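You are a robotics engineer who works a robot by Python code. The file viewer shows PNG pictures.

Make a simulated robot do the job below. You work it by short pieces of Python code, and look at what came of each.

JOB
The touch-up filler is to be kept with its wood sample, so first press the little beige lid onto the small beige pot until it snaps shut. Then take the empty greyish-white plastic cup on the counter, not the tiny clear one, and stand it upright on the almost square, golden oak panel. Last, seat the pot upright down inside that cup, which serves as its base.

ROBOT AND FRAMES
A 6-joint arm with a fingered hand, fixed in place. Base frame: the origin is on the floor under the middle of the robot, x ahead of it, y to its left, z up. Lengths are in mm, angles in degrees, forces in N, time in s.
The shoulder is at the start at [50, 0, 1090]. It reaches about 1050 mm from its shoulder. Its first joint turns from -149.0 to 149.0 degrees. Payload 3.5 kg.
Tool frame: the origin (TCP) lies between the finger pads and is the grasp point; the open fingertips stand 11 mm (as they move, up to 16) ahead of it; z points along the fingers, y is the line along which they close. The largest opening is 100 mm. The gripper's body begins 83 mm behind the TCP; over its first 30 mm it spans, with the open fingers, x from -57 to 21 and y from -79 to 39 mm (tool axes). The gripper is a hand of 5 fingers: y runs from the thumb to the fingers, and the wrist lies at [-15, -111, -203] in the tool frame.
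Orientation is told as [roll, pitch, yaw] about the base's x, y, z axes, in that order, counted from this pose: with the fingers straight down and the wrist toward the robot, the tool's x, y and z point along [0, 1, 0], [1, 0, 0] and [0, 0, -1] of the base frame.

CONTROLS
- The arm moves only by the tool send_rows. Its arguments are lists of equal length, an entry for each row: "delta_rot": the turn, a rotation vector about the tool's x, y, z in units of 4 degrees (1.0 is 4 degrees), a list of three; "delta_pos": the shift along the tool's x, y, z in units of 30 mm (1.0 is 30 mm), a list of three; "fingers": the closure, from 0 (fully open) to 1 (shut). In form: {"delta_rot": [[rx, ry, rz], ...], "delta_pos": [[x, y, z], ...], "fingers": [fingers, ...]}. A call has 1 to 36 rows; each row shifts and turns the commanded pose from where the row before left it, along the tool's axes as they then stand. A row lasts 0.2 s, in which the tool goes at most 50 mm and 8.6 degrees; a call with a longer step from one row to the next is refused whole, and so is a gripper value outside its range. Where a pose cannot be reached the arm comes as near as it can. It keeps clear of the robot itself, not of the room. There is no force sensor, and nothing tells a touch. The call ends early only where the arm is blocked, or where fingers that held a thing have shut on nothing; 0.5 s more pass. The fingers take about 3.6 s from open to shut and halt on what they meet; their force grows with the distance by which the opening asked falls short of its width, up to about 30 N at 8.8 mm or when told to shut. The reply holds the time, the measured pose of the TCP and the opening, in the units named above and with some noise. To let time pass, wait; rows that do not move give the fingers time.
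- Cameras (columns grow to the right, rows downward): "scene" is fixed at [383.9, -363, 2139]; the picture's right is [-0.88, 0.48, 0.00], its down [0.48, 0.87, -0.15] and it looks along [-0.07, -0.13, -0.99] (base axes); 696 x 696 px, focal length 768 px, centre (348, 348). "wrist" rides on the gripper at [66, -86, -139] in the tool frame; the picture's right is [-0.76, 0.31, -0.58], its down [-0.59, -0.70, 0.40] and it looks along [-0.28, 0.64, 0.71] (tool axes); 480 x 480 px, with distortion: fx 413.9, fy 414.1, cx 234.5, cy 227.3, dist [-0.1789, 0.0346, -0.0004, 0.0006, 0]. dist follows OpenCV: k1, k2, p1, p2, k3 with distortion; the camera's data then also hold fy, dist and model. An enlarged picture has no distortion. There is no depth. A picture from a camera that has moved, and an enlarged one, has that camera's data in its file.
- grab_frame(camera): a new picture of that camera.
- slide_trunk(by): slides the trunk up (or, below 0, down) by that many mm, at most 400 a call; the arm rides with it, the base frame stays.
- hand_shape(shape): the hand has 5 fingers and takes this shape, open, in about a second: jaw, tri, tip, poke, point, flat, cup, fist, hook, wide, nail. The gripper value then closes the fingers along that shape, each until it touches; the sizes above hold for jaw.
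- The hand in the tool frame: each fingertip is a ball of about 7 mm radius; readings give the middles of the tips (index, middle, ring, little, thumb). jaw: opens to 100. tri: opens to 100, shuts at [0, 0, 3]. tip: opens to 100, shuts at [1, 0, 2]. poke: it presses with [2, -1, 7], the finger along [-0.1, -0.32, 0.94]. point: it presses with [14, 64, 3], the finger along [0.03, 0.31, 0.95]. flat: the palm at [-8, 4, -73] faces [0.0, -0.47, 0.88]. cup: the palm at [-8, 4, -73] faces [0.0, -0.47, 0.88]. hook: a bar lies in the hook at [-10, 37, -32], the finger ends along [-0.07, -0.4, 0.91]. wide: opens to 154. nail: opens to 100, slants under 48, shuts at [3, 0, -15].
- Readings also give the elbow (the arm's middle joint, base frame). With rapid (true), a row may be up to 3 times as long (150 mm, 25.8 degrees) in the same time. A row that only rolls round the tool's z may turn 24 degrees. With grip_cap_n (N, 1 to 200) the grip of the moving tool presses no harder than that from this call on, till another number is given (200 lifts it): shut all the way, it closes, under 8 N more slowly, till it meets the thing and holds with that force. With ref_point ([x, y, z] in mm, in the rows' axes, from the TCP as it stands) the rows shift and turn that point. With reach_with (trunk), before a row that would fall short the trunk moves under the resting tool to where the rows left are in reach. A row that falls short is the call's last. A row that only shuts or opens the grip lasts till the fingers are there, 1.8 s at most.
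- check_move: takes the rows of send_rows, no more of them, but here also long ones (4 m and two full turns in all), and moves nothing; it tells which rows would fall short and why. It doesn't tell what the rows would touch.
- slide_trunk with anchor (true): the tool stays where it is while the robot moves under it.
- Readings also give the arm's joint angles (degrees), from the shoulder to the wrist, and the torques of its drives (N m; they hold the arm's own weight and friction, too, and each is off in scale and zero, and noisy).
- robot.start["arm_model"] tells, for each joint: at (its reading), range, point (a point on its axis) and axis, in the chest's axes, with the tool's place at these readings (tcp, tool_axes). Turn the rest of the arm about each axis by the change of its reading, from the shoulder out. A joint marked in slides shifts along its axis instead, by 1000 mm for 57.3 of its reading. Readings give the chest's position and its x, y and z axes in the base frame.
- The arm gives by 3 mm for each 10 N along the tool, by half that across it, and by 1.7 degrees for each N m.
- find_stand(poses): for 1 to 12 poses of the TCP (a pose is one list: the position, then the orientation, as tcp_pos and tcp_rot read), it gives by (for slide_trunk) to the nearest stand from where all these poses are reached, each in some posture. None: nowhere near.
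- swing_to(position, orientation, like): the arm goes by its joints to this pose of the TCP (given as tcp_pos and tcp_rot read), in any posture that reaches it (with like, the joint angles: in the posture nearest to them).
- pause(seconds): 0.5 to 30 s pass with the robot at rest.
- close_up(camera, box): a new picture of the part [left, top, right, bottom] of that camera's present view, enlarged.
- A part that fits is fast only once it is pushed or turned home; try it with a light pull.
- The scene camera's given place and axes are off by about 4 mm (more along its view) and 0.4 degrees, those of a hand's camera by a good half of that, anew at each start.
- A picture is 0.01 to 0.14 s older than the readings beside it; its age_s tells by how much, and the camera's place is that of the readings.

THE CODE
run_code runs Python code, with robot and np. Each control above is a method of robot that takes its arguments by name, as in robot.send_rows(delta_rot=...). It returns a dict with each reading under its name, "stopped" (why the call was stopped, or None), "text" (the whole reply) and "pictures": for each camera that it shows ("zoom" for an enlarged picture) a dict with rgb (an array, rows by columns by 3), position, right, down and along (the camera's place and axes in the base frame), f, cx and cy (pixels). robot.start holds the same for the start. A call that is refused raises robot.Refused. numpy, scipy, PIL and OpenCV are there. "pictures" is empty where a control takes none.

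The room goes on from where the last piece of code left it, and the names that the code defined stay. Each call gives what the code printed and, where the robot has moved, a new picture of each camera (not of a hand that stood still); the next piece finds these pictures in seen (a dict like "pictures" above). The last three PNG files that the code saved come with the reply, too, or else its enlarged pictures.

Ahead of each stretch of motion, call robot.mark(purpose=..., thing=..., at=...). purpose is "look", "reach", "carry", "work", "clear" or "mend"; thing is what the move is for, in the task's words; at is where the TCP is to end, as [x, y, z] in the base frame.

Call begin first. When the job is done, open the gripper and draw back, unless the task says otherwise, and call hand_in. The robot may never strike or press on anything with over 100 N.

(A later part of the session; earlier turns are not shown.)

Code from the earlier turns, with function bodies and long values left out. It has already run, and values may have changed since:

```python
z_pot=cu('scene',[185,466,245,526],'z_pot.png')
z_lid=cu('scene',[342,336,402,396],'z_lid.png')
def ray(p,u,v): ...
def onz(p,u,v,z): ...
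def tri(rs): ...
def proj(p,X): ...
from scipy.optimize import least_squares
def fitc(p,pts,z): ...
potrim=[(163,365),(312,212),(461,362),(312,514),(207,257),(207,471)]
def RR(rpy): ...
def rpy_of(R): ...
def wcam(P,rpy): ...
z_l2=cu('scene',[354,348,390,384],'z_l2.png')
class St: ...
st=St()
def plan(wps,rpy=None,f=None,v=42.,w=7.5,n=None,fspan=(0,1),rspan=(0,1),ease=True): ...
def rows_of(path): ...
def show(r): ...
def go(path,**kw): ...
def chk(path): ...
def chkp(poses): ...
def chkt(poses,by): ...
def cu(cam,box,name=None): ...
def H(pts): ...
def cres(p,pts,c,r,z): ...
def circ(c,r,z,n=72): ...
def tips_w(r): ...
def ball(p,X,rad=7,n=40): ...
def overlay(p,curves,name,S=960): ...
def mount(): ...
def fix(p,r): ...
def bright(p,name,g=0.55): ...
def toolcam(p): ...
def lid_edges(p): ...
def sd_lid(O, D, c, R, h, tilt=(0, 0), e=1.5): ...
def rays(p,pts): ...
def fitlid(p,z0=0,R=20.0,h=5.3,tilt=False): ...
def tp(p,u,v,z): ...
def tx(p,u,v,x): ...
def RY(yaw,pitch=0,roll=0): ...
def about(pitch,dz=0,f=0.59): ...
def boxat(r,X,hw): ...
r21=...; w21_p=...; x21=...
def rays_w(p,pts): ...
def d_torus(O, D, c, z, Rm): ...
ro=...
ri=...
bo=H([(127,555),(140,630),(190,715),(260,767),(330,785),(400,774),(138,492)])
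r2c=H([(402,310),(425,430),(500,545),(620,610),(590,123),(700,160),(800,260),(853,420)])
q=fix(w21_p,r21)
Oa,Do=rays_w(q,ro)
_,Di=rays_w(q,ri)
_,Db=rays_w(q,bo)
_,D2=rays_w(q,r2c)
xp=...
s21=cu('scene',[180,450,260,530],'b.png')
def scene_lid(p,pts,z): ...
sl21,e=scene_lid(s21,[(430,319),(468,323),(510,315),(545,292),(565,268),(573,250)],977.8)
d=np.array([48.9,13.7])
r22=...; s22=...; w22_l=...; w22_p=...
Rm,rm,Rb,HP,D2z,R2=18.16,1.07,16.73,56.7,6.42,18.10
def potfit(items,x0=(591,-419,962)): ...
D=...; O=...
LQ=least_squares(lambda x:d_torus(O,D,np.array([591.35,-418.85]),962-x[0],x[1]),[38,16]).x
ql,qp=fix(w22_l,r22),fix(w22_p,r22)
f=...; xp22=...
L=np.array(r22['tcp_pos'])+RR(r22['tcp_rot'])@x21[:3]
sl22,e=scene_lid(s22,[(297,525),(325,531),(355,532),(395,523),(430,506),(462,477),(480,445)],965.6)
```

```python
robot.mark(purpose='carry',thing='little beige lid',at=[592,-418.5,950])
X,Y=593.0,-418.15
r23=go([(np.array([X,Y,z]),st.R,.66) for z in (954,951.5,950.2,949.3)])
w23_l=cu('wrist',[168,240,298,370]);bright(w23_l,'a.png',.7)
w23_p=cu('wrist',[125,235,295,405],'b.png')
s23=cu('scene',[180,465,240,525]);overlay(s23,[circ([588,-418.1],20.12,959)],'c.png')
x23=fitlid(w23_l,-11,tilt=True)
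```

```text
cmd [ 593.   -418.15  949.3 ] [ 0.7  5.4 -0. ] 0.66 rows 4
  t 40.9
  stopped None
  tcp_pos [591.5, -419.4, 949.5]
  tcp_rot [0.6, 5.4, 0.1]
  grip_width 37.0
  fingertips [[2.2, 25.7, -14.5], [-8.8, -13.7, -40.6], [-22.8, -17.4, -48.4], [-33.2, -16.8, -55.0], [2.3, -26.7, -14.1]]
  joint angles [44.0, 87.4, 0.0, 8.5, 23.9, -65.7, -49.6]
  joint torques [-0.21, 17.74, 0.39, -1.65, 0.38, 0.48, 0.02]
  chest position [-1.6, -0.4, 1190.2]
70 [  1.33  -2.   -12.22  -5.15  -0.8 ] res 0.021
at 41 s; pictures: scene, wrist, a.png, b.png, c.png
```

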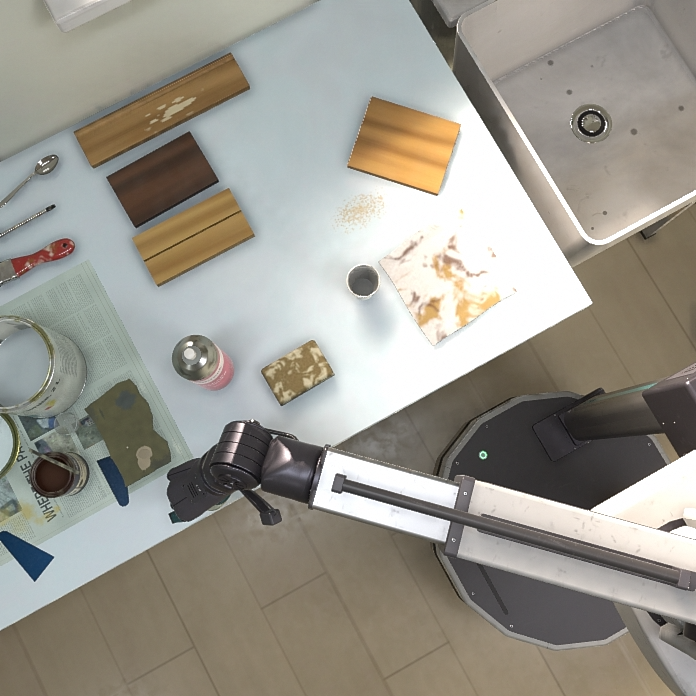

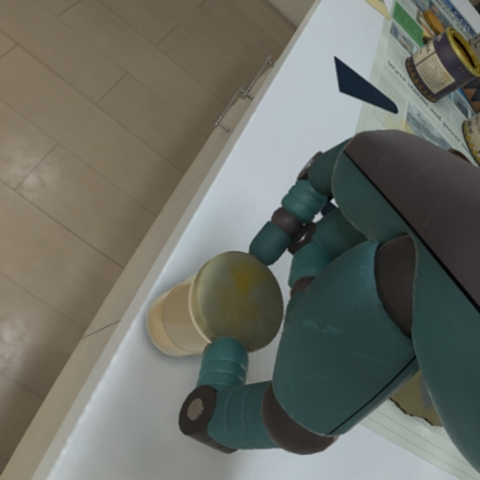

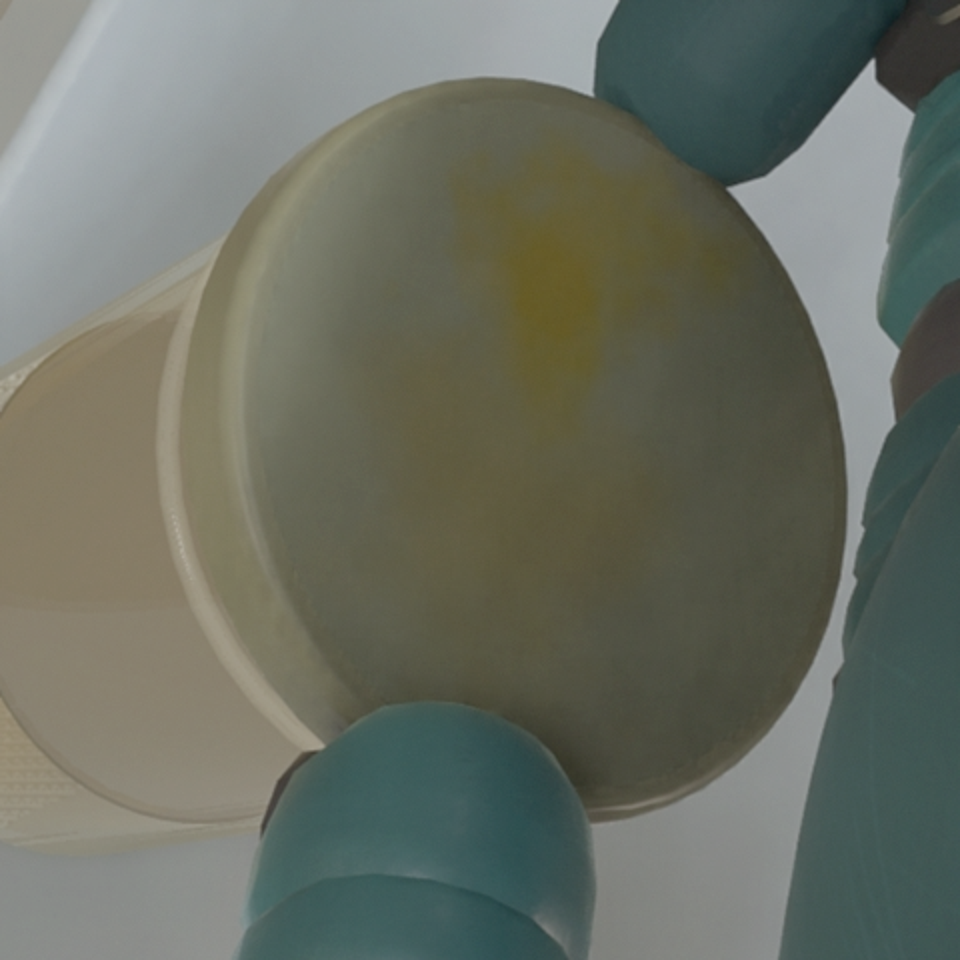

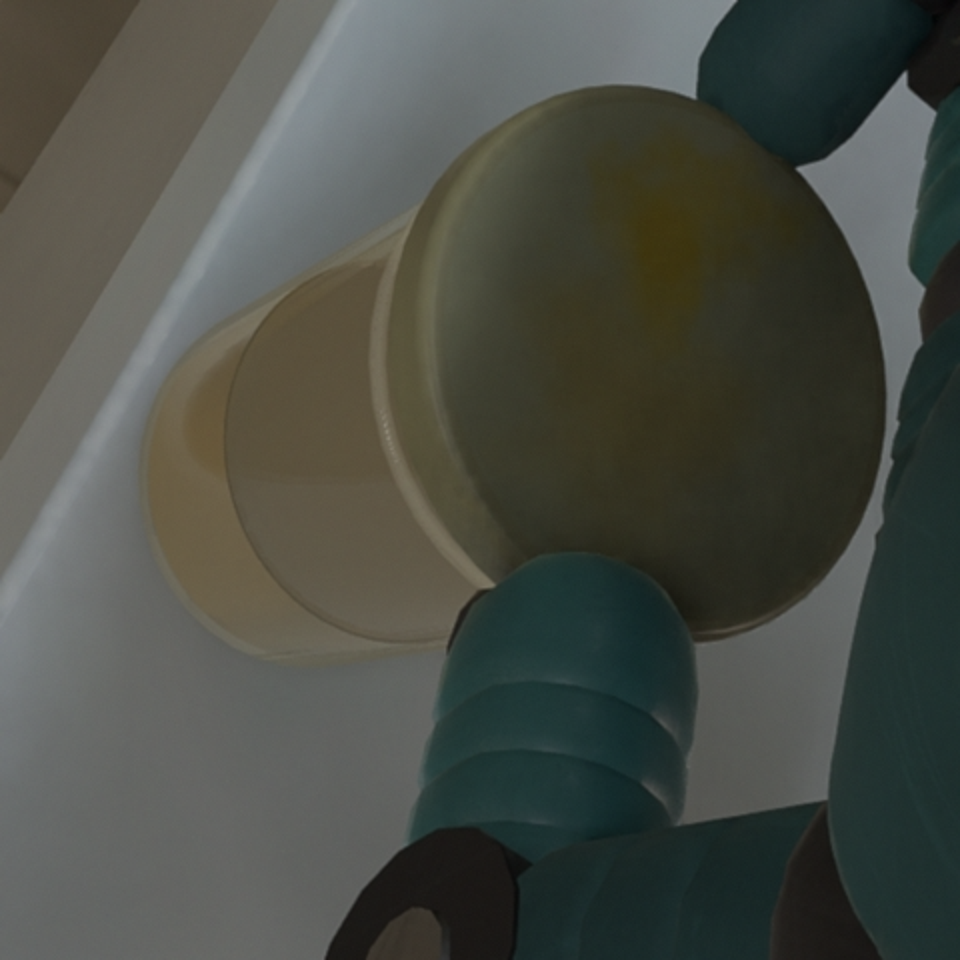

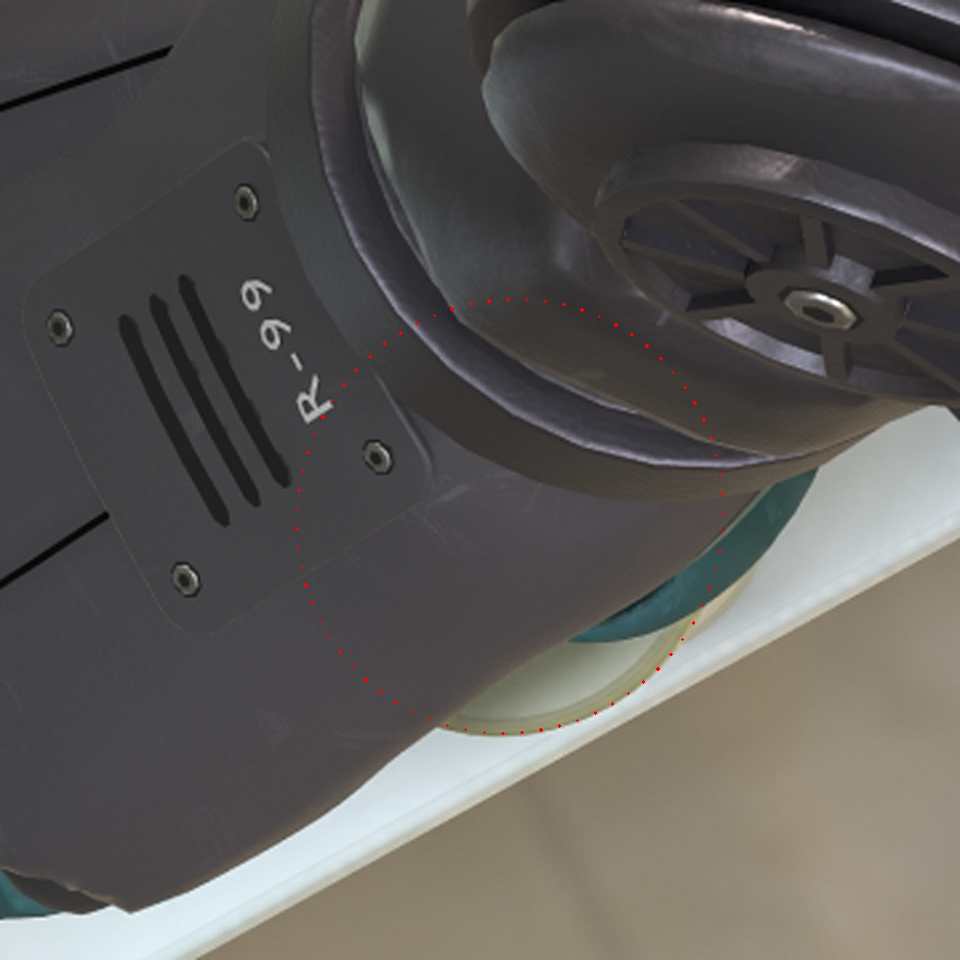

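```python
ql,qp=fix(w23_l,r23),fix(w23_p,r23)
xp23,f=potfit([('r2',ql,[(168,430),(178,350),(180,550),(230,665),(295,735)]),('b',qp,[(140,472),(155,550),(205,622),(262,659),(155,395),(195,345)]),('liq',qp,[(224,440),(248,345),(310,277),(240,530),(297,602),(365,637),(425,641)])])
L=np.array(r23['tcp_pos'])+RR(r23['tcp_rot'])@x23[:3];print('lid',L,'delta',xp23-L)
if np.linalg.norm((xp23-L)[:2])<1.2:
    robot.mark(purpose='work',thing='little beige lid',at=[591.5,-419,946])
    r24=go([(np.array([X,Y,z]),st.R,.66) for z in (947.5,945.8)])
    w24_l=cu('wrist',[168,240,298,370]);bright(w24_l,'a.png',.7)
    w24_p=cu('wrist',[125,235,295,405],'b.png')
    s24=cu('scene',[180,465,240,525]);overlay(s24,[circ([588,-418.1],20.12,957)],'c.png')
    x24=fitlid(w24_l,-11,tilt=True)
```

```text
pot [ 591.9  -418.98  960.11] 0.14
lid [ 590.66 -418.2   961.87] delta [ 1.24 -0.78 -1.75]
at 41 s; pictures: none, as the robot has not moved
```

```python
robot.mark(purpose='work',thing='little beige lid',at=[591.5,-419,946])
X,Y=593.2,-418.2
r24=go([(np.array([X,Y,z]),st.R,.66) for z in (947.5,945.8)])
w24_l=cu('wrist',[168,240,298,370]);bright(w24_l,'a.png',.7)
w24_p=cu('wrist',[125,235,295,405],'b.png')
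s24=cu('scene',[180,465,240,525]);overlay(s24,[circ([588,-418.1],20.12,957)],'c.png')
x24=fitlid(w24_l,-11,tilt=True)
```

```text
cmd [ 593.2 -418.2  945.8] [ 0.7  5.4 -0. ] 0.66 rows 2
  t 41.6
  stopped None
  tcp_pos [592.7, -420.3, 948.1]
  tcp_rot [0.6, 5.4, 0.1]
  grip_width 37.0
  fingertips [[2.2, 25.7, -14.5], [-8.8, -13.7, -40.6], [-22.8, -17.4, -48.4], [-33.2, -16.8, -55.0], [1.9, -26.0, -15.2]]
  joint angles [43.9, 87.1, 0.0, 8.5, 23.9, -65.5, -49.7]
  joint torques [0.53, 15.8, 0.07, -1.88, 0.16, 0.37, 0.02]
  chest position [-1.8, -0.2, 1190.3]
72 [  1.61  -2.15 -13.76  -5.3   -0.05] res 0.024
at 42 s; pictures: scene, wrist, a.png, b.png, c.png
```

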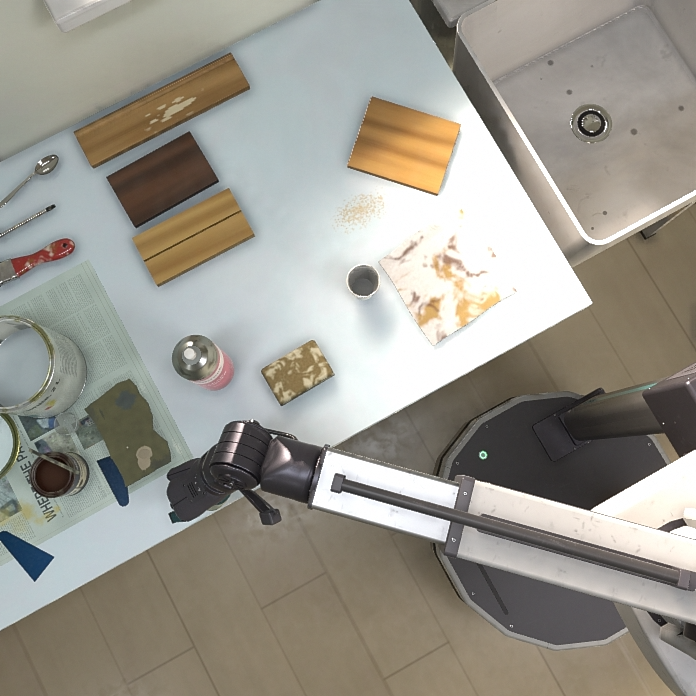

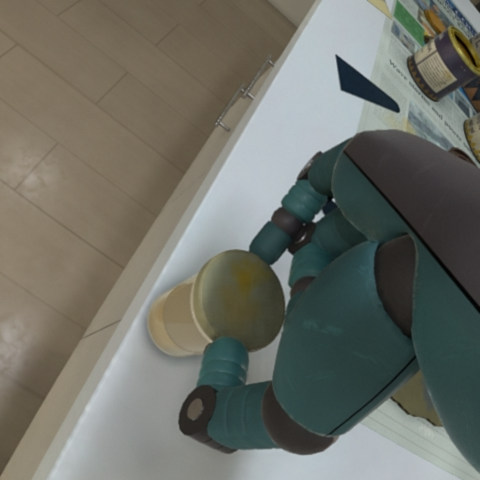

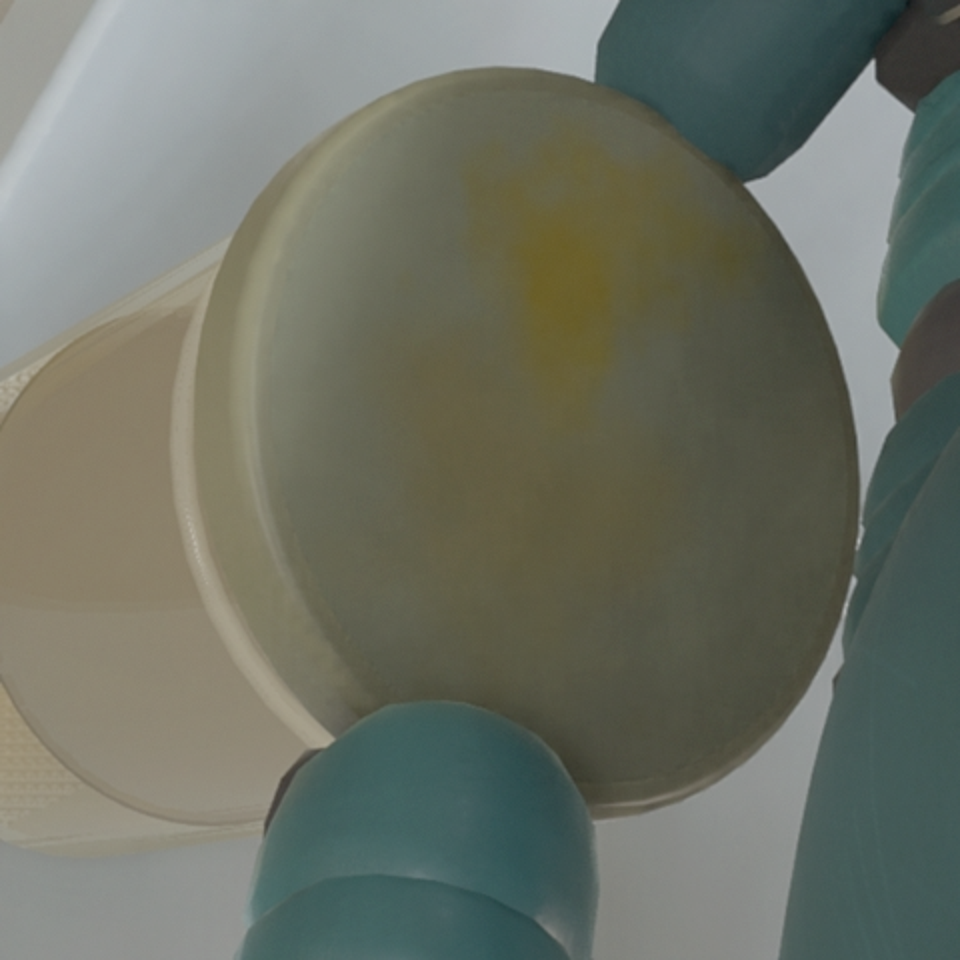

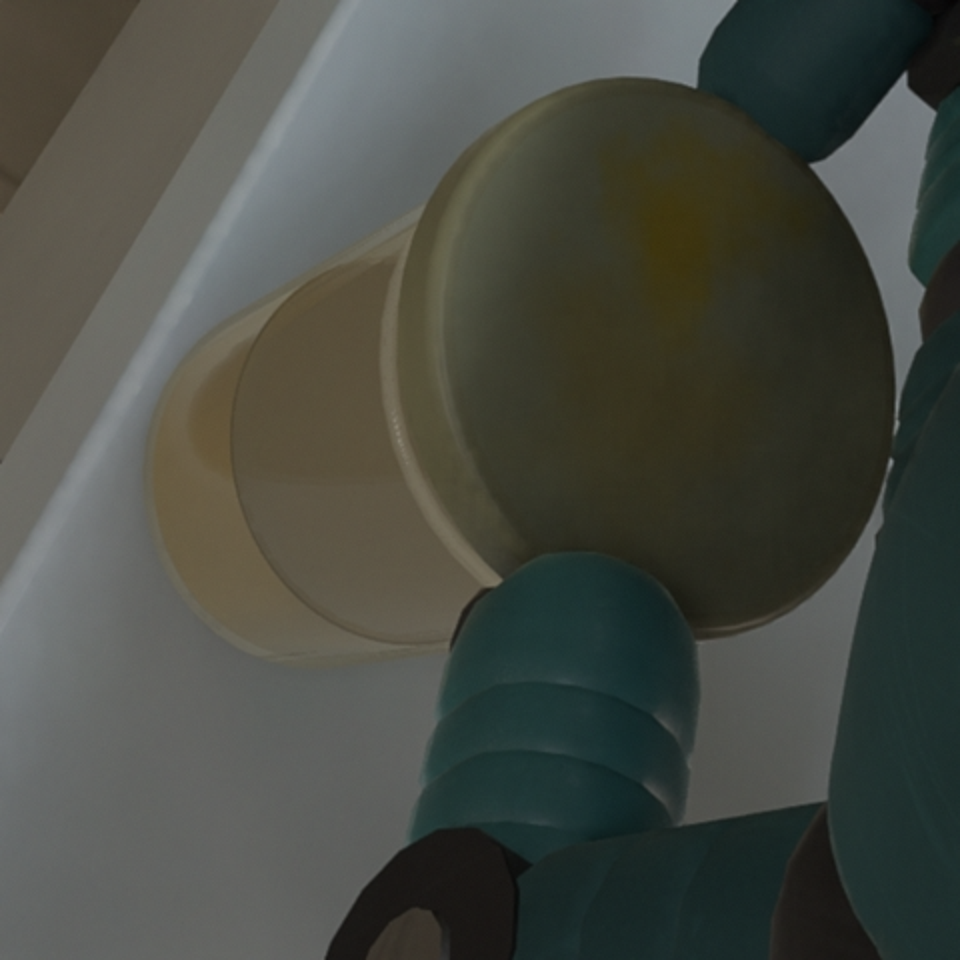

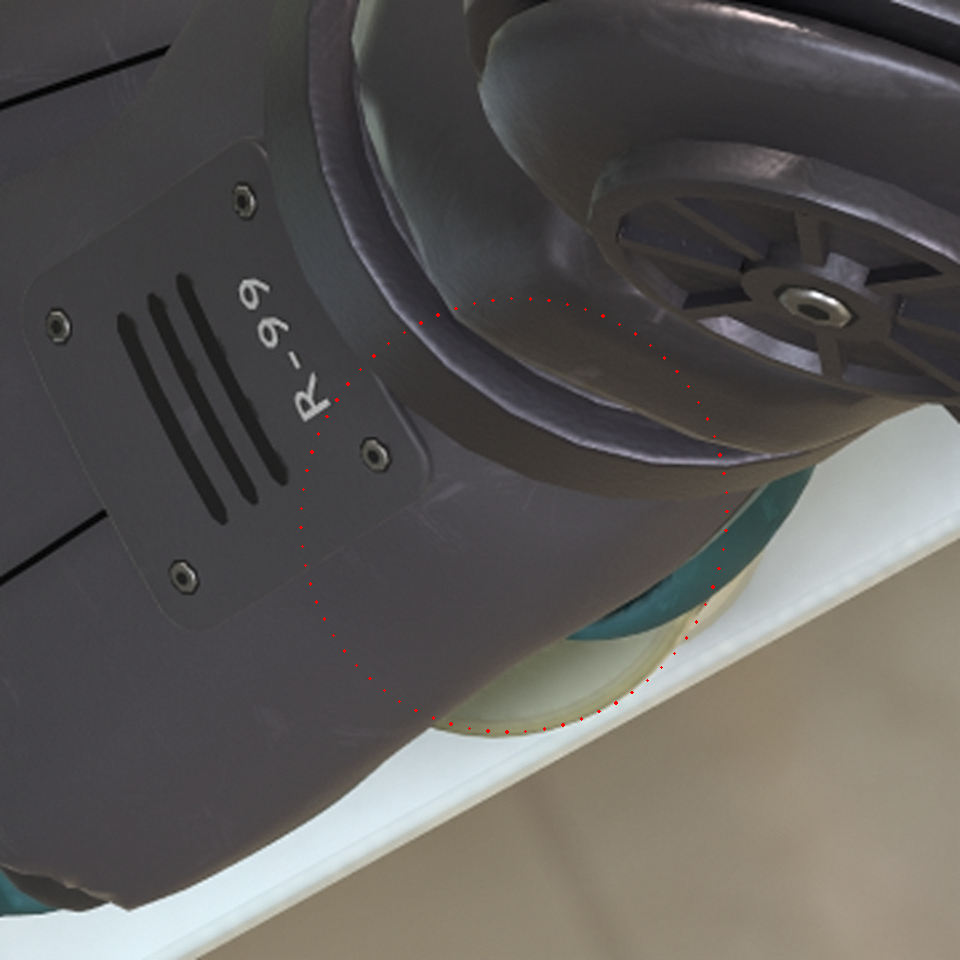

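```python
robot.mark(purpose='work',thing='little beige lid',at=[593,-420,953])
Rp=RR([0,0.8,0]);Rq=st.R
PX,PY=594.2,-419.3
path=[(np.array([X,Y,946.5]),Rq,.60),(np.array([X,Y,946.8]),Rq,.55),(np.array([X,Y,949]),Rq,.55),(np.array([593.6,-418.6,955]),RR([.4,3.5,0]),.55),(np.array([594.0,-419.1,959.5]),RR([.1,1.5,0]),.55),(np.array([PX,PY,960.5]),Rp,.6),(np.array([PX,PY,960.5]),Rp,1.0)]
r25=go(path,grip_cap_n=10)
w25_l=cu('wrist',[158,240,298,380]);bright(w25_l,'a.png',.7)
w25_p=cu('wrist',[115,235,295,415],'b.png')
s25=cu('scene',[180,465,240,525]);overlay(s25,[circ([588,-418.1],20.12,958)],'c.png')
x25=fitlid(w25_l,0,tilt=True)
```

```text
cmd [ 594.2 -419.3  960.5] [0.  0.8 0. ] 1.0 rows 7
  t 46.1
  stopped None
  tcp_pos [593.7, -419.8, 960.7]
  tcp_rot [-0.1, 1.0, 0.0]
  grip_width 0.0
  fingertips [[5.2, 5.3, -16.3], [-9.3, -12.1, -31.0], [-22.7, -17.2, -41.1], [-32.6, -16.4, -47.9], [1.6, -6.9, -14.3]]
  joint angles [44.8, 87.7, 0.0, 7.8, 27.5, -63.2, -52.1]
  joint torques [0.19, 17.84, 0.4, -1.53, 0.43, 0.4, -0.01]
  chest position [-1.6, -0.4, 1190.2]
40 [ 16.81 -32.46 -45.99  17.53   5.07] res 0.114
at 46 s; pictures: scene, wrist, a.png, b.png, c.png
```

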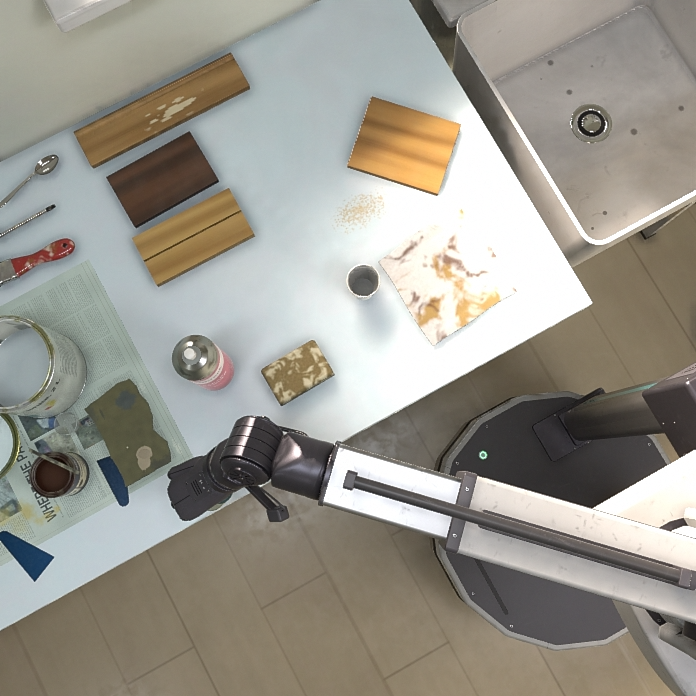

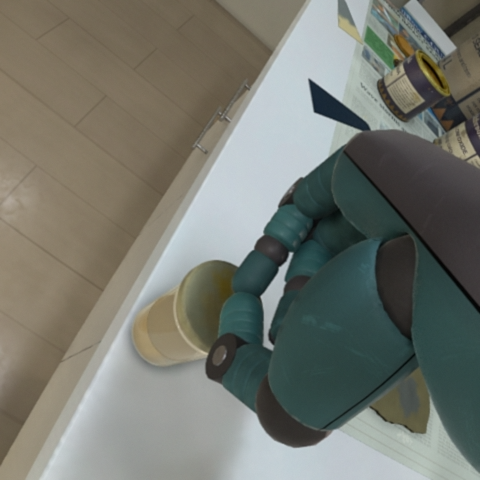

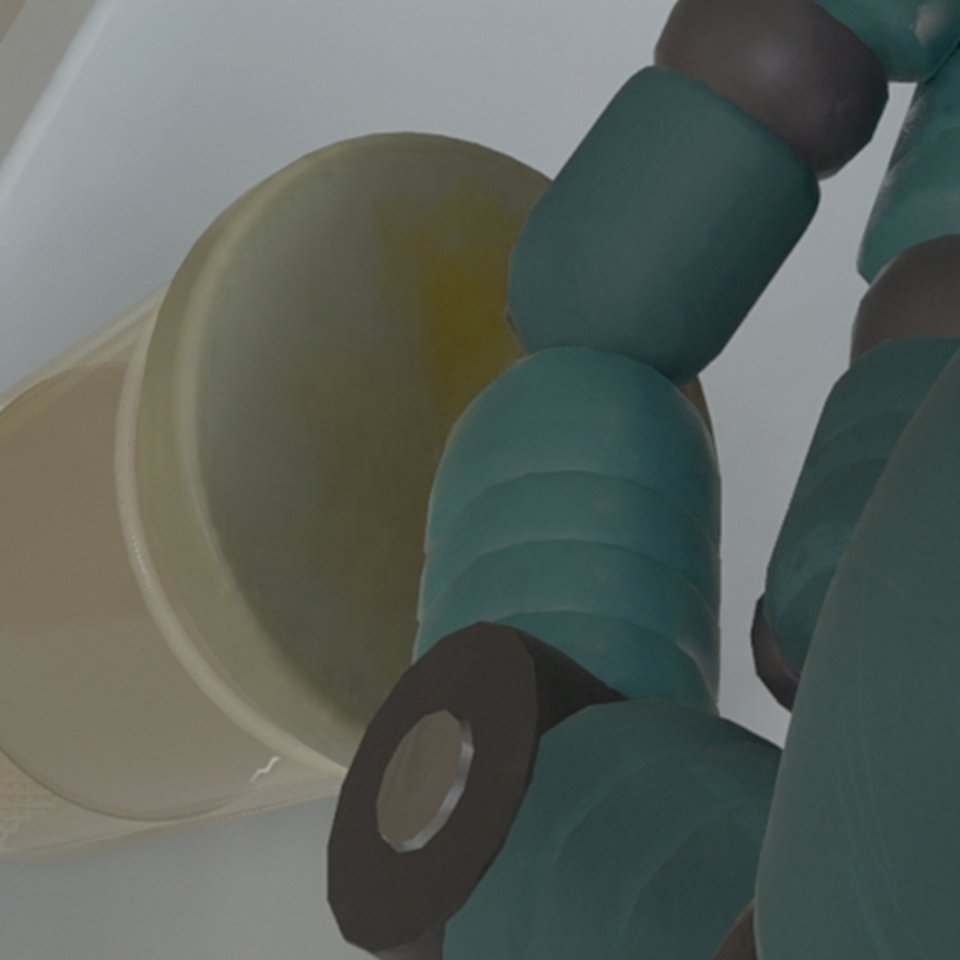

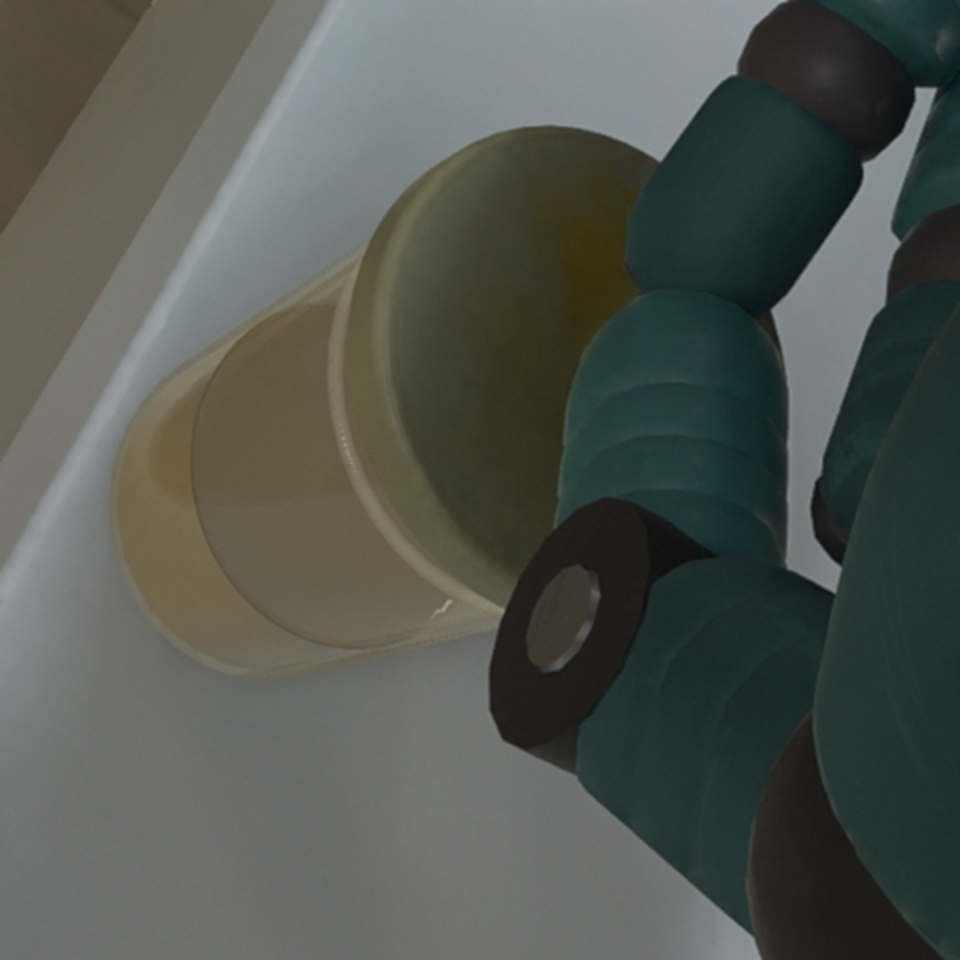

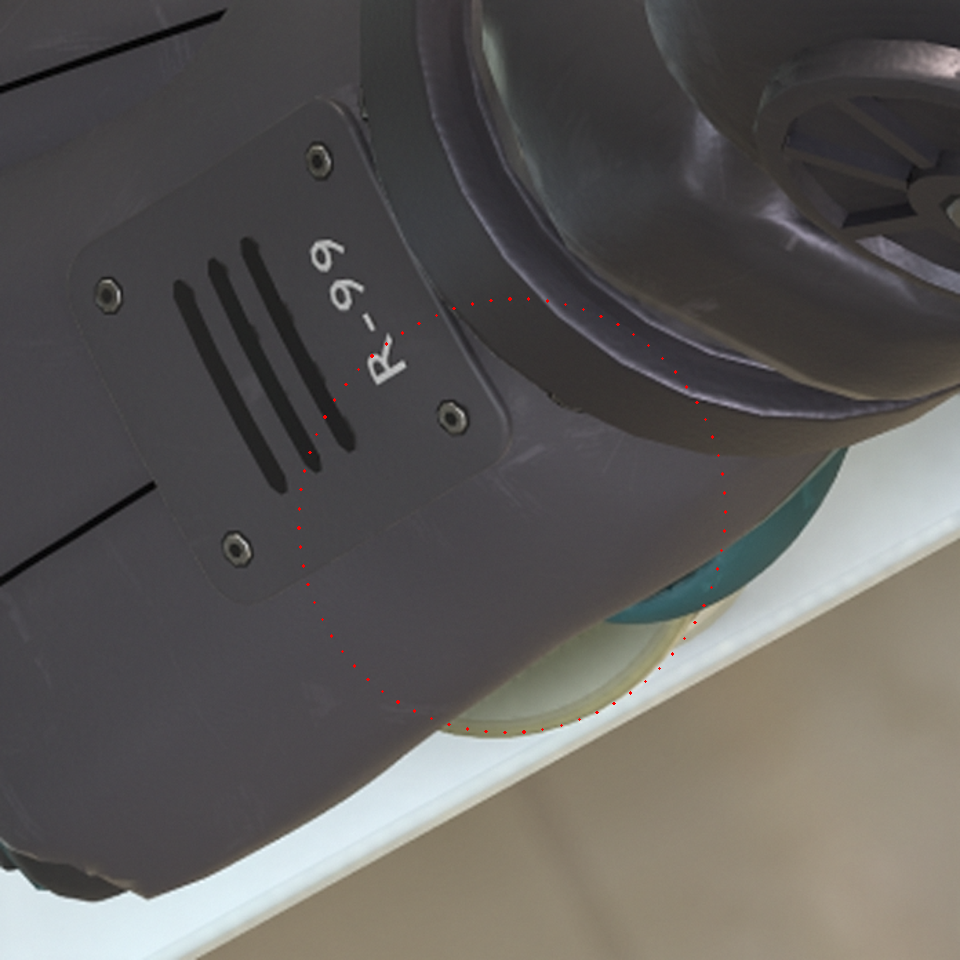

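```python
def fitlid_pts(p,pts,r,z0=0):
    O,D=rays(p,H(pts));up=RR(r['tcp_rot']).T@[0,0,-1.];tl=np.degrees(np.cross([0,0,1.],up))[:2]
    o=least_squares(lambda x:sd_lid(O,D,x,20,5.3,tl),[1,-1,z0]);print('lid in tool',o.x,np.abs(o.fun).max().round(2));return o.x
x25=fitlid_pts(w25_l,[(400,131),(480,143),(548,179),(320,148),(245,194),(175,277),(134,450),(155,570),(225,682),(310,746),(705,398)],r25,0.1)
if np.hypot(x25[0]-2.3,x25[1]+2.2)<3:
    PY=-420.0
    r26=go([(np.array([PX,PY,z]),Rp,1.0) for z in (957.5,955,953,951,949,947)])
    w26_l=cu('wrist',[158,240,298,380]);bright(w26_l,'a.png',.7)
    w26_p=cu('wrist',[115,235,295,415],'b.png')
    s26=cu('scene',[180,465,240,525]);overlay(s26,[circ([588,-418.1],20.12,958)],'c.png')
```

```text
lid in tool [ 2.38 -2.45 -1.17] 0.38
cmd [ 594.2 -420.   947. ] [0.  0.8 0. ] 1.0 rows 6
  t 47.8
  stopped None
  tcp_pos [594.2, -420.4, 950.4]
  tcp_rot [-0.1, 0.9, 0.0]
  grip_width 0.0
  fingertips [[7.2, 3.3, -18.6], [-7.9, -16.4, -44.9], [-23.1, -19.7, -52.2], [-31.9, -17.3, -60.6], [1.7, -6.5, -18.5]]
  joint angles [44.8, 86.7, 0.0, 7.9, 27.8, -62.3, -52.7]
  joint torques [-0.47, 13.12, 0.2, 0.13, 0.18, 0.32, 0.04]
  chest position [-1.7, -0.1, 1191.0]
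at 48 s; pictures: scene, wrist, a.png, b.png, c.png
```

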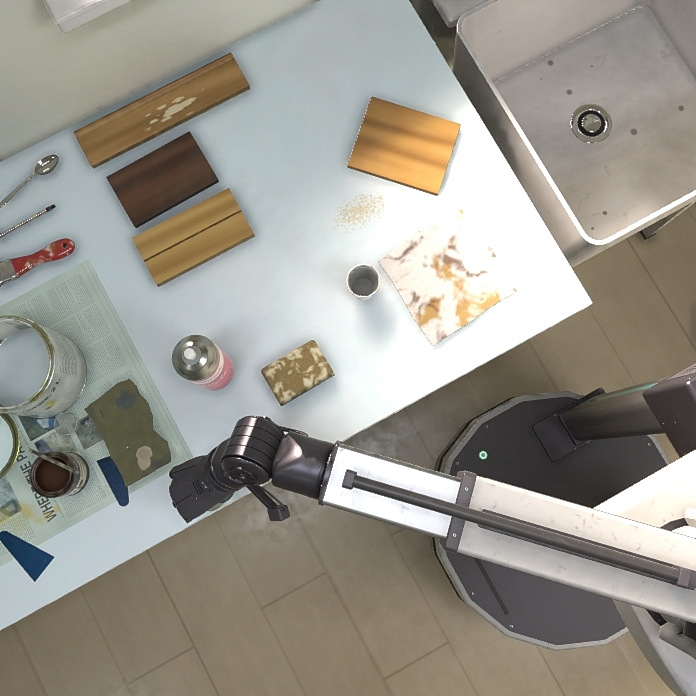

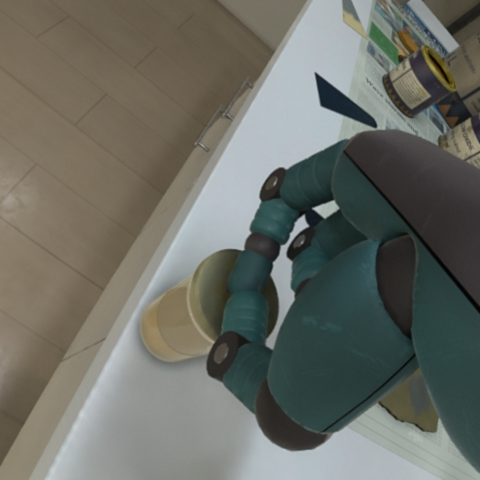

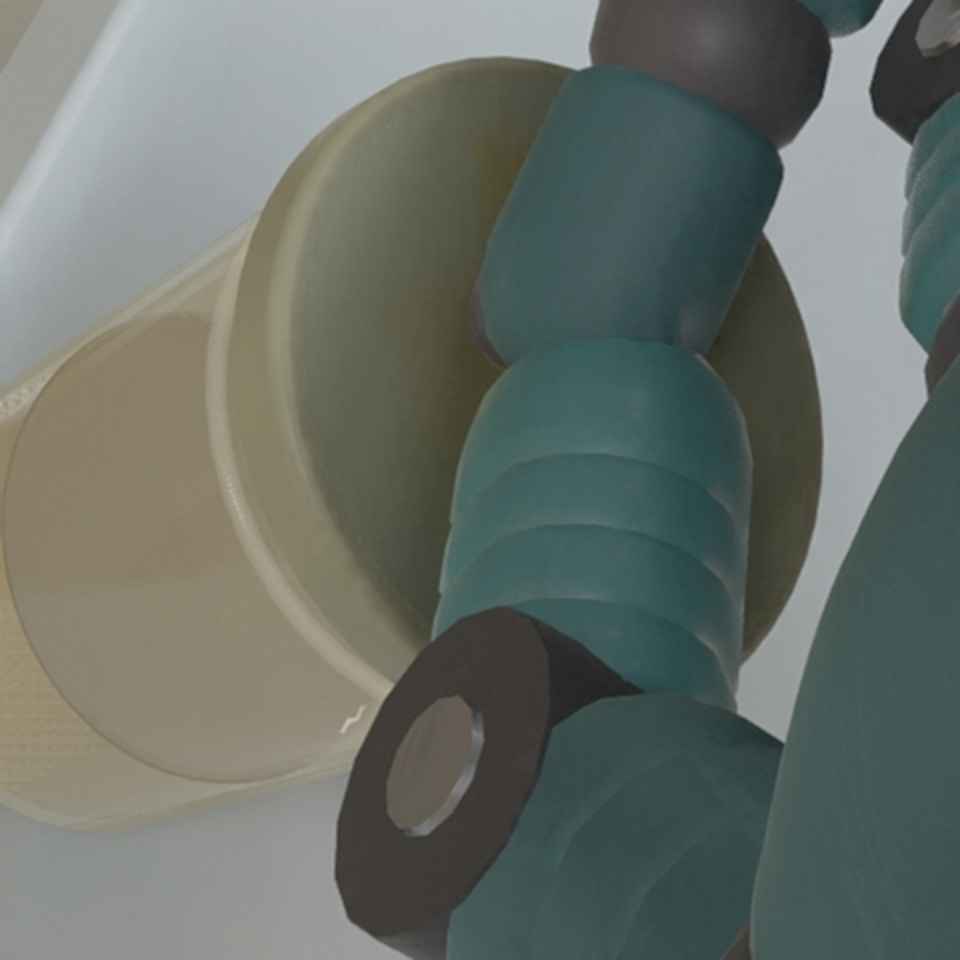

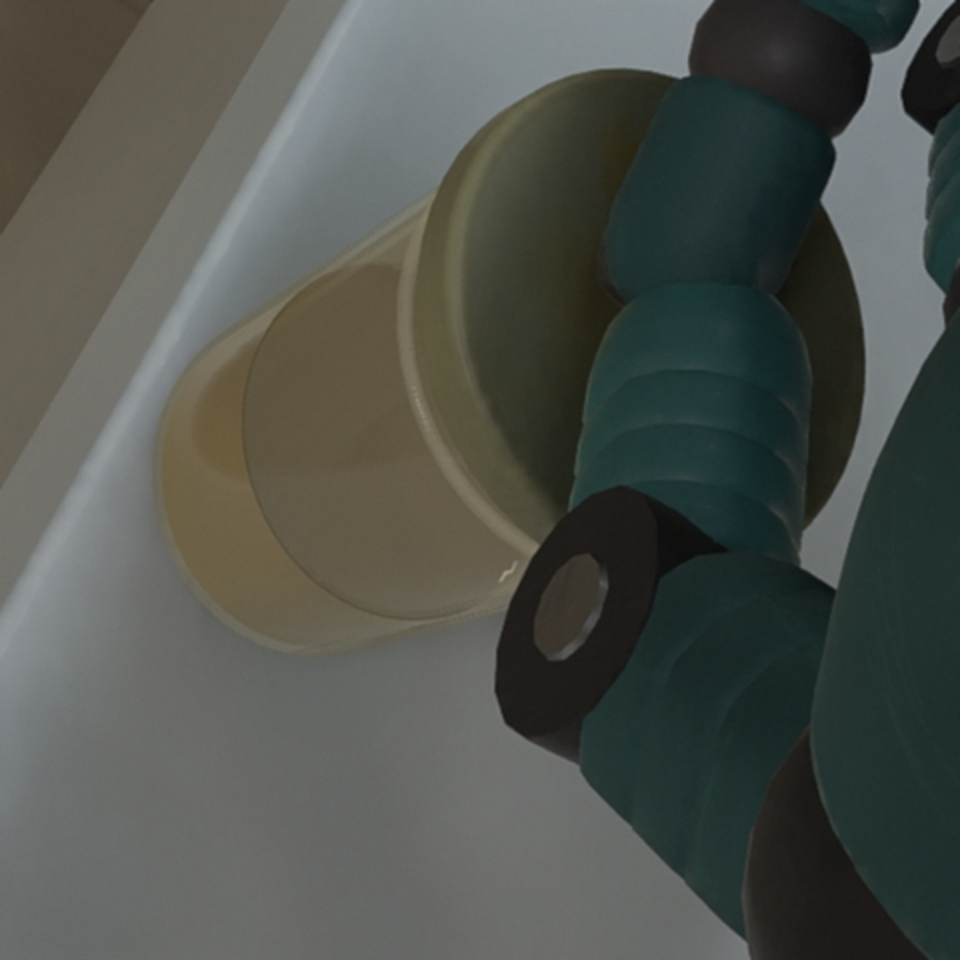

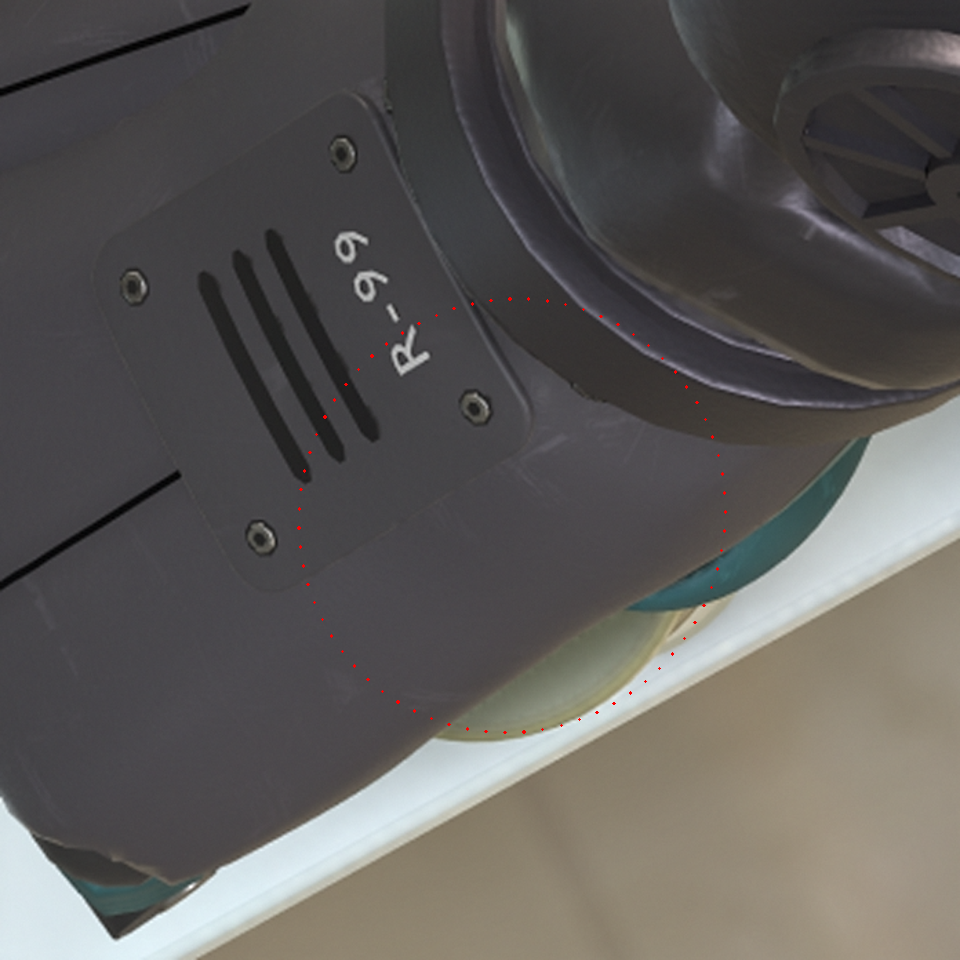

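```python
Rk=RR([6.1,-18.7,0]);pk=np.array([2,-1,7.]);print(Rk@[-.1,-.32,.94])
AX=np.array([593.8,-416.3,963.3])
hov=AX+[0,0,14]-Rk@pk
robot.mark(purpose='work',thing='little beige lid',at=(AX-Rk@pk).round(1).tolist())
path=[(np.array([PX,PY,z]),Rp,1.0) for z in (950,953.5,958)]
P0,R0_=st.P,st.R;st.P=path[-1][0];p2=plan([hov],rpy=Rk,v=10,f=0.9);st.P=P0
c=robot.check_move(**rows_of(path+p2))['text'];print(c)
if c.startswith('every row'):
    r27=go(path+p2)
    r28=robot.hand_shape(shape='poke');show(r28);st.f=0.
    w28_p=cu('wrist',[90,235,290,435],'a.png')
    s28=cu('scene',[180,465,240,525]);overlay(s28,[circ([588,-418.1],20.12,958),circ([588,-418.1],16.7,902)],'b.png')
```

```text
[-0.  0. -1.]
every row is in reach
fingertips at the last pose, as now bent (base frame): [[589.0, -415.0, 1002.0], [563.0, -432.0, 1020.0], [558.0, -448.0, 1024.0], [557.0, -458.0, 1031.0], [580.0, -420.0, 999.0]]
cmd [ 592.58 -419.03  984.01] [  6.1 -18.7   0. ] 0.9 rows 7
  t 50.4
  stopped None
  tcp_pos [591.7, -420.5, 982.4]
  tcp_rot [6.1, -18.6, 0.0]
  grip_width 9.6
  fingertips [[2.9, 12.9, -15.1], [-8.1, -12.1, -33.2], [-22.5, -16.9, -41.2], [-32.6, -15.6, -48.3], [2.6, -13.0, -14.7]]
  joint angles [50.7, 84.8, 0.0, 6.4, 53.2, -59.6, -67.4]
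  joint torques [-0.29, 16.88, 0.12, -3.12, 0.76, 0.22, 0.09]
  chest position [-2.1, 0.6, 1189.5]
  t 52.0
  stopped None
  tcp_pos [591.9, -419.5, 984.7]
  tcp_rot [6.1, -18.6, -0.1]
  grip_width 0.0
  fingertips [[2.0, 6.1, 2.3], [-9.4, -10.1, -28.1], [-24.0, -14.6, -35.6], [-35.6, -13.0, -40.7], [11.2, 2.4, -36.6]]
  joint angles [50.7, 84.8, 0.0, 6.4, 53.2, -59.6, -67.4]
  joint torques [0.24, 17.26, 0.27, -2.53, 0.78, 0.21, 0.02]
  chest position [-2.1, 0.6, 1189.5]
at 52 s; pictures: scene, wrist, a.png, b.png
```

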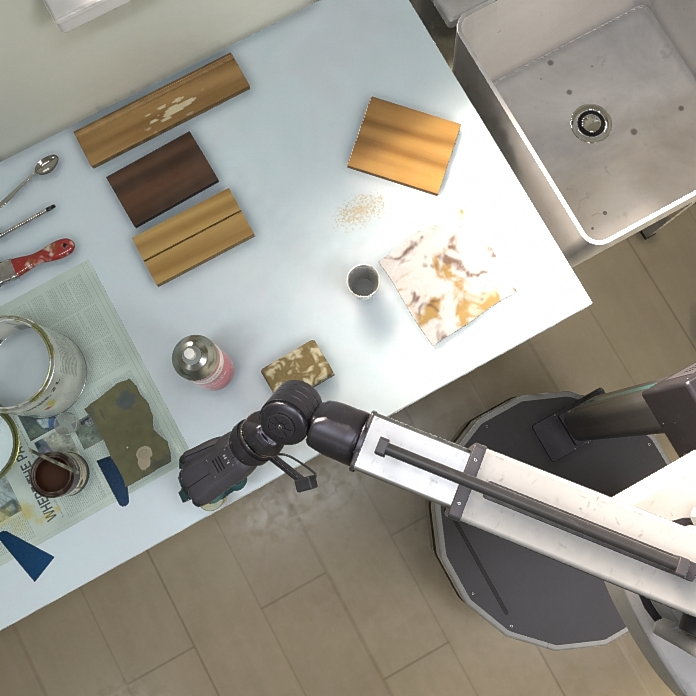

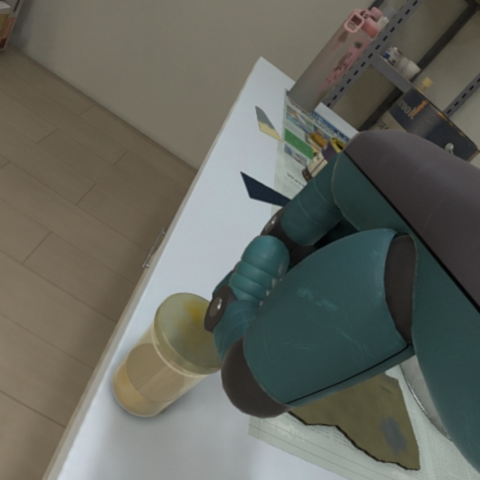

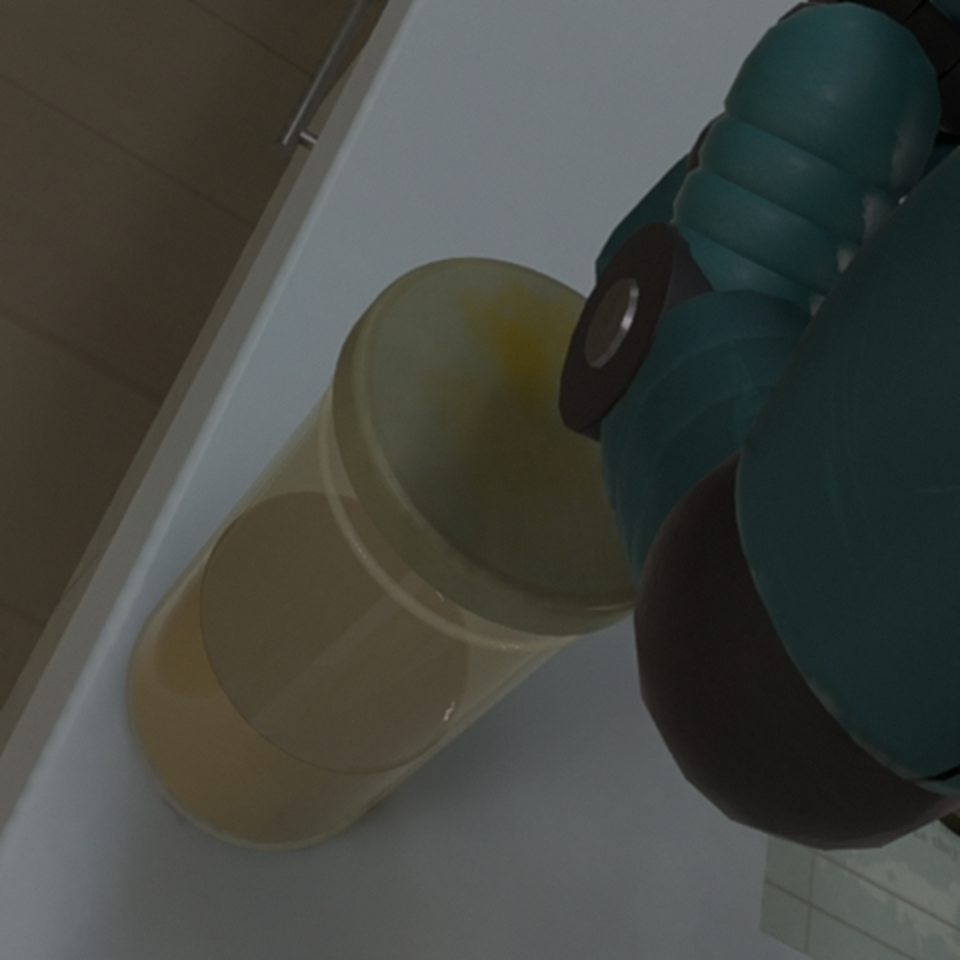

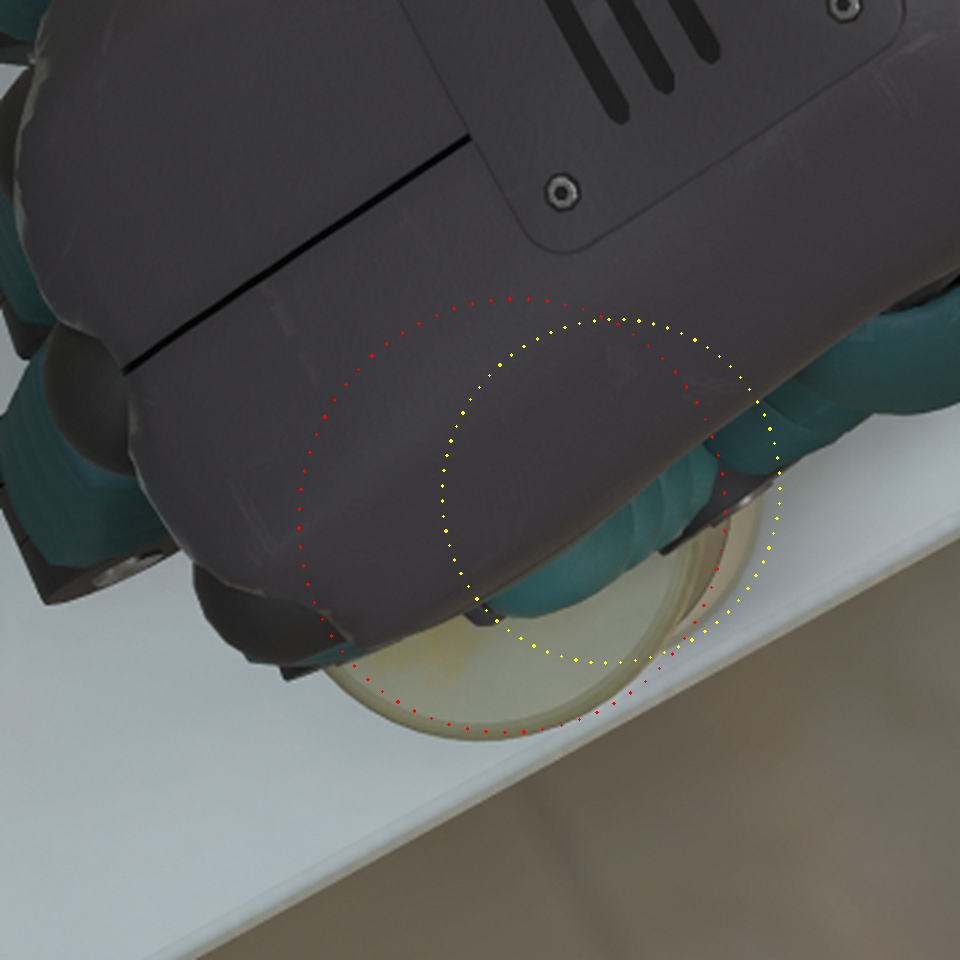

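```python
x28=fitlid_pts(w28_p,[(470,257),(530,266),(585,297),(410,272),(360,320),(332,390),(345,470),(395,552),(470,612),(555,637),(610,626)],r28,20)
R=RR(r28['tcp_rot']);print('lid underside rel tcp',R@x28,'true',R@(x28+[1,1.8,2.8]))
k=696/960
sl28,e=scene_lid(s28,[(u*k,v*k) for u,v in [(328,669),(370,709),(420,733),(480,742),(540,733),(600,707),(650,660)]],958);print('scene lid',sl28,e)
T=tips_w(r28);print('tip',T[0],'thumb',T[4],'thumb seen',onz(s28,545*k,535*k,T[4][2]))
for z in (1040,1050,1060): print('MCP',onz(s28,275*k,580*k,z),'mid MCP',onz(s28,125*k,395*k,z))
print('PIP corner',onz(s28,287*k,680*k,1022))
q=fix(w28_p,r28);overlay(q,[ball(q,T[0],6.5),ball(q,T[4],7.5)],'a.png')
b=cu('wrist',[190,150,370,330]);bright(b,'b.png')
```

```text
lid in tool [  5.8  -15.58  -0.95] 2.65
lid underside rel tcp [-15.26   5.7   -3.49] true [-12.69   6.98  -5.46]
scene lid [ 589.76 -418.46] 0.27
tip [ 598.35 -417.28  984.68] thumb [ 582.2  -412.24 1021.09] thumb seen [ 575.33 -412.18 1021.09]
MCP [ 594.65 -419.3  1040.  ] mid MCP [ 598.94 -439.89 1040.  ]
MCP [ 592.73 -418.79 1050.  ] mid MCP [ 596.99 -439.19 1050.  ]
MCP [ 590.81 -418.28 1060.  ] mid MCP [ 595.03 -438.49 1060.  ]
PIP corner [ 601.15 -411.92 1022.  ]
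at 52 s; pictures: a.png, b.png
```

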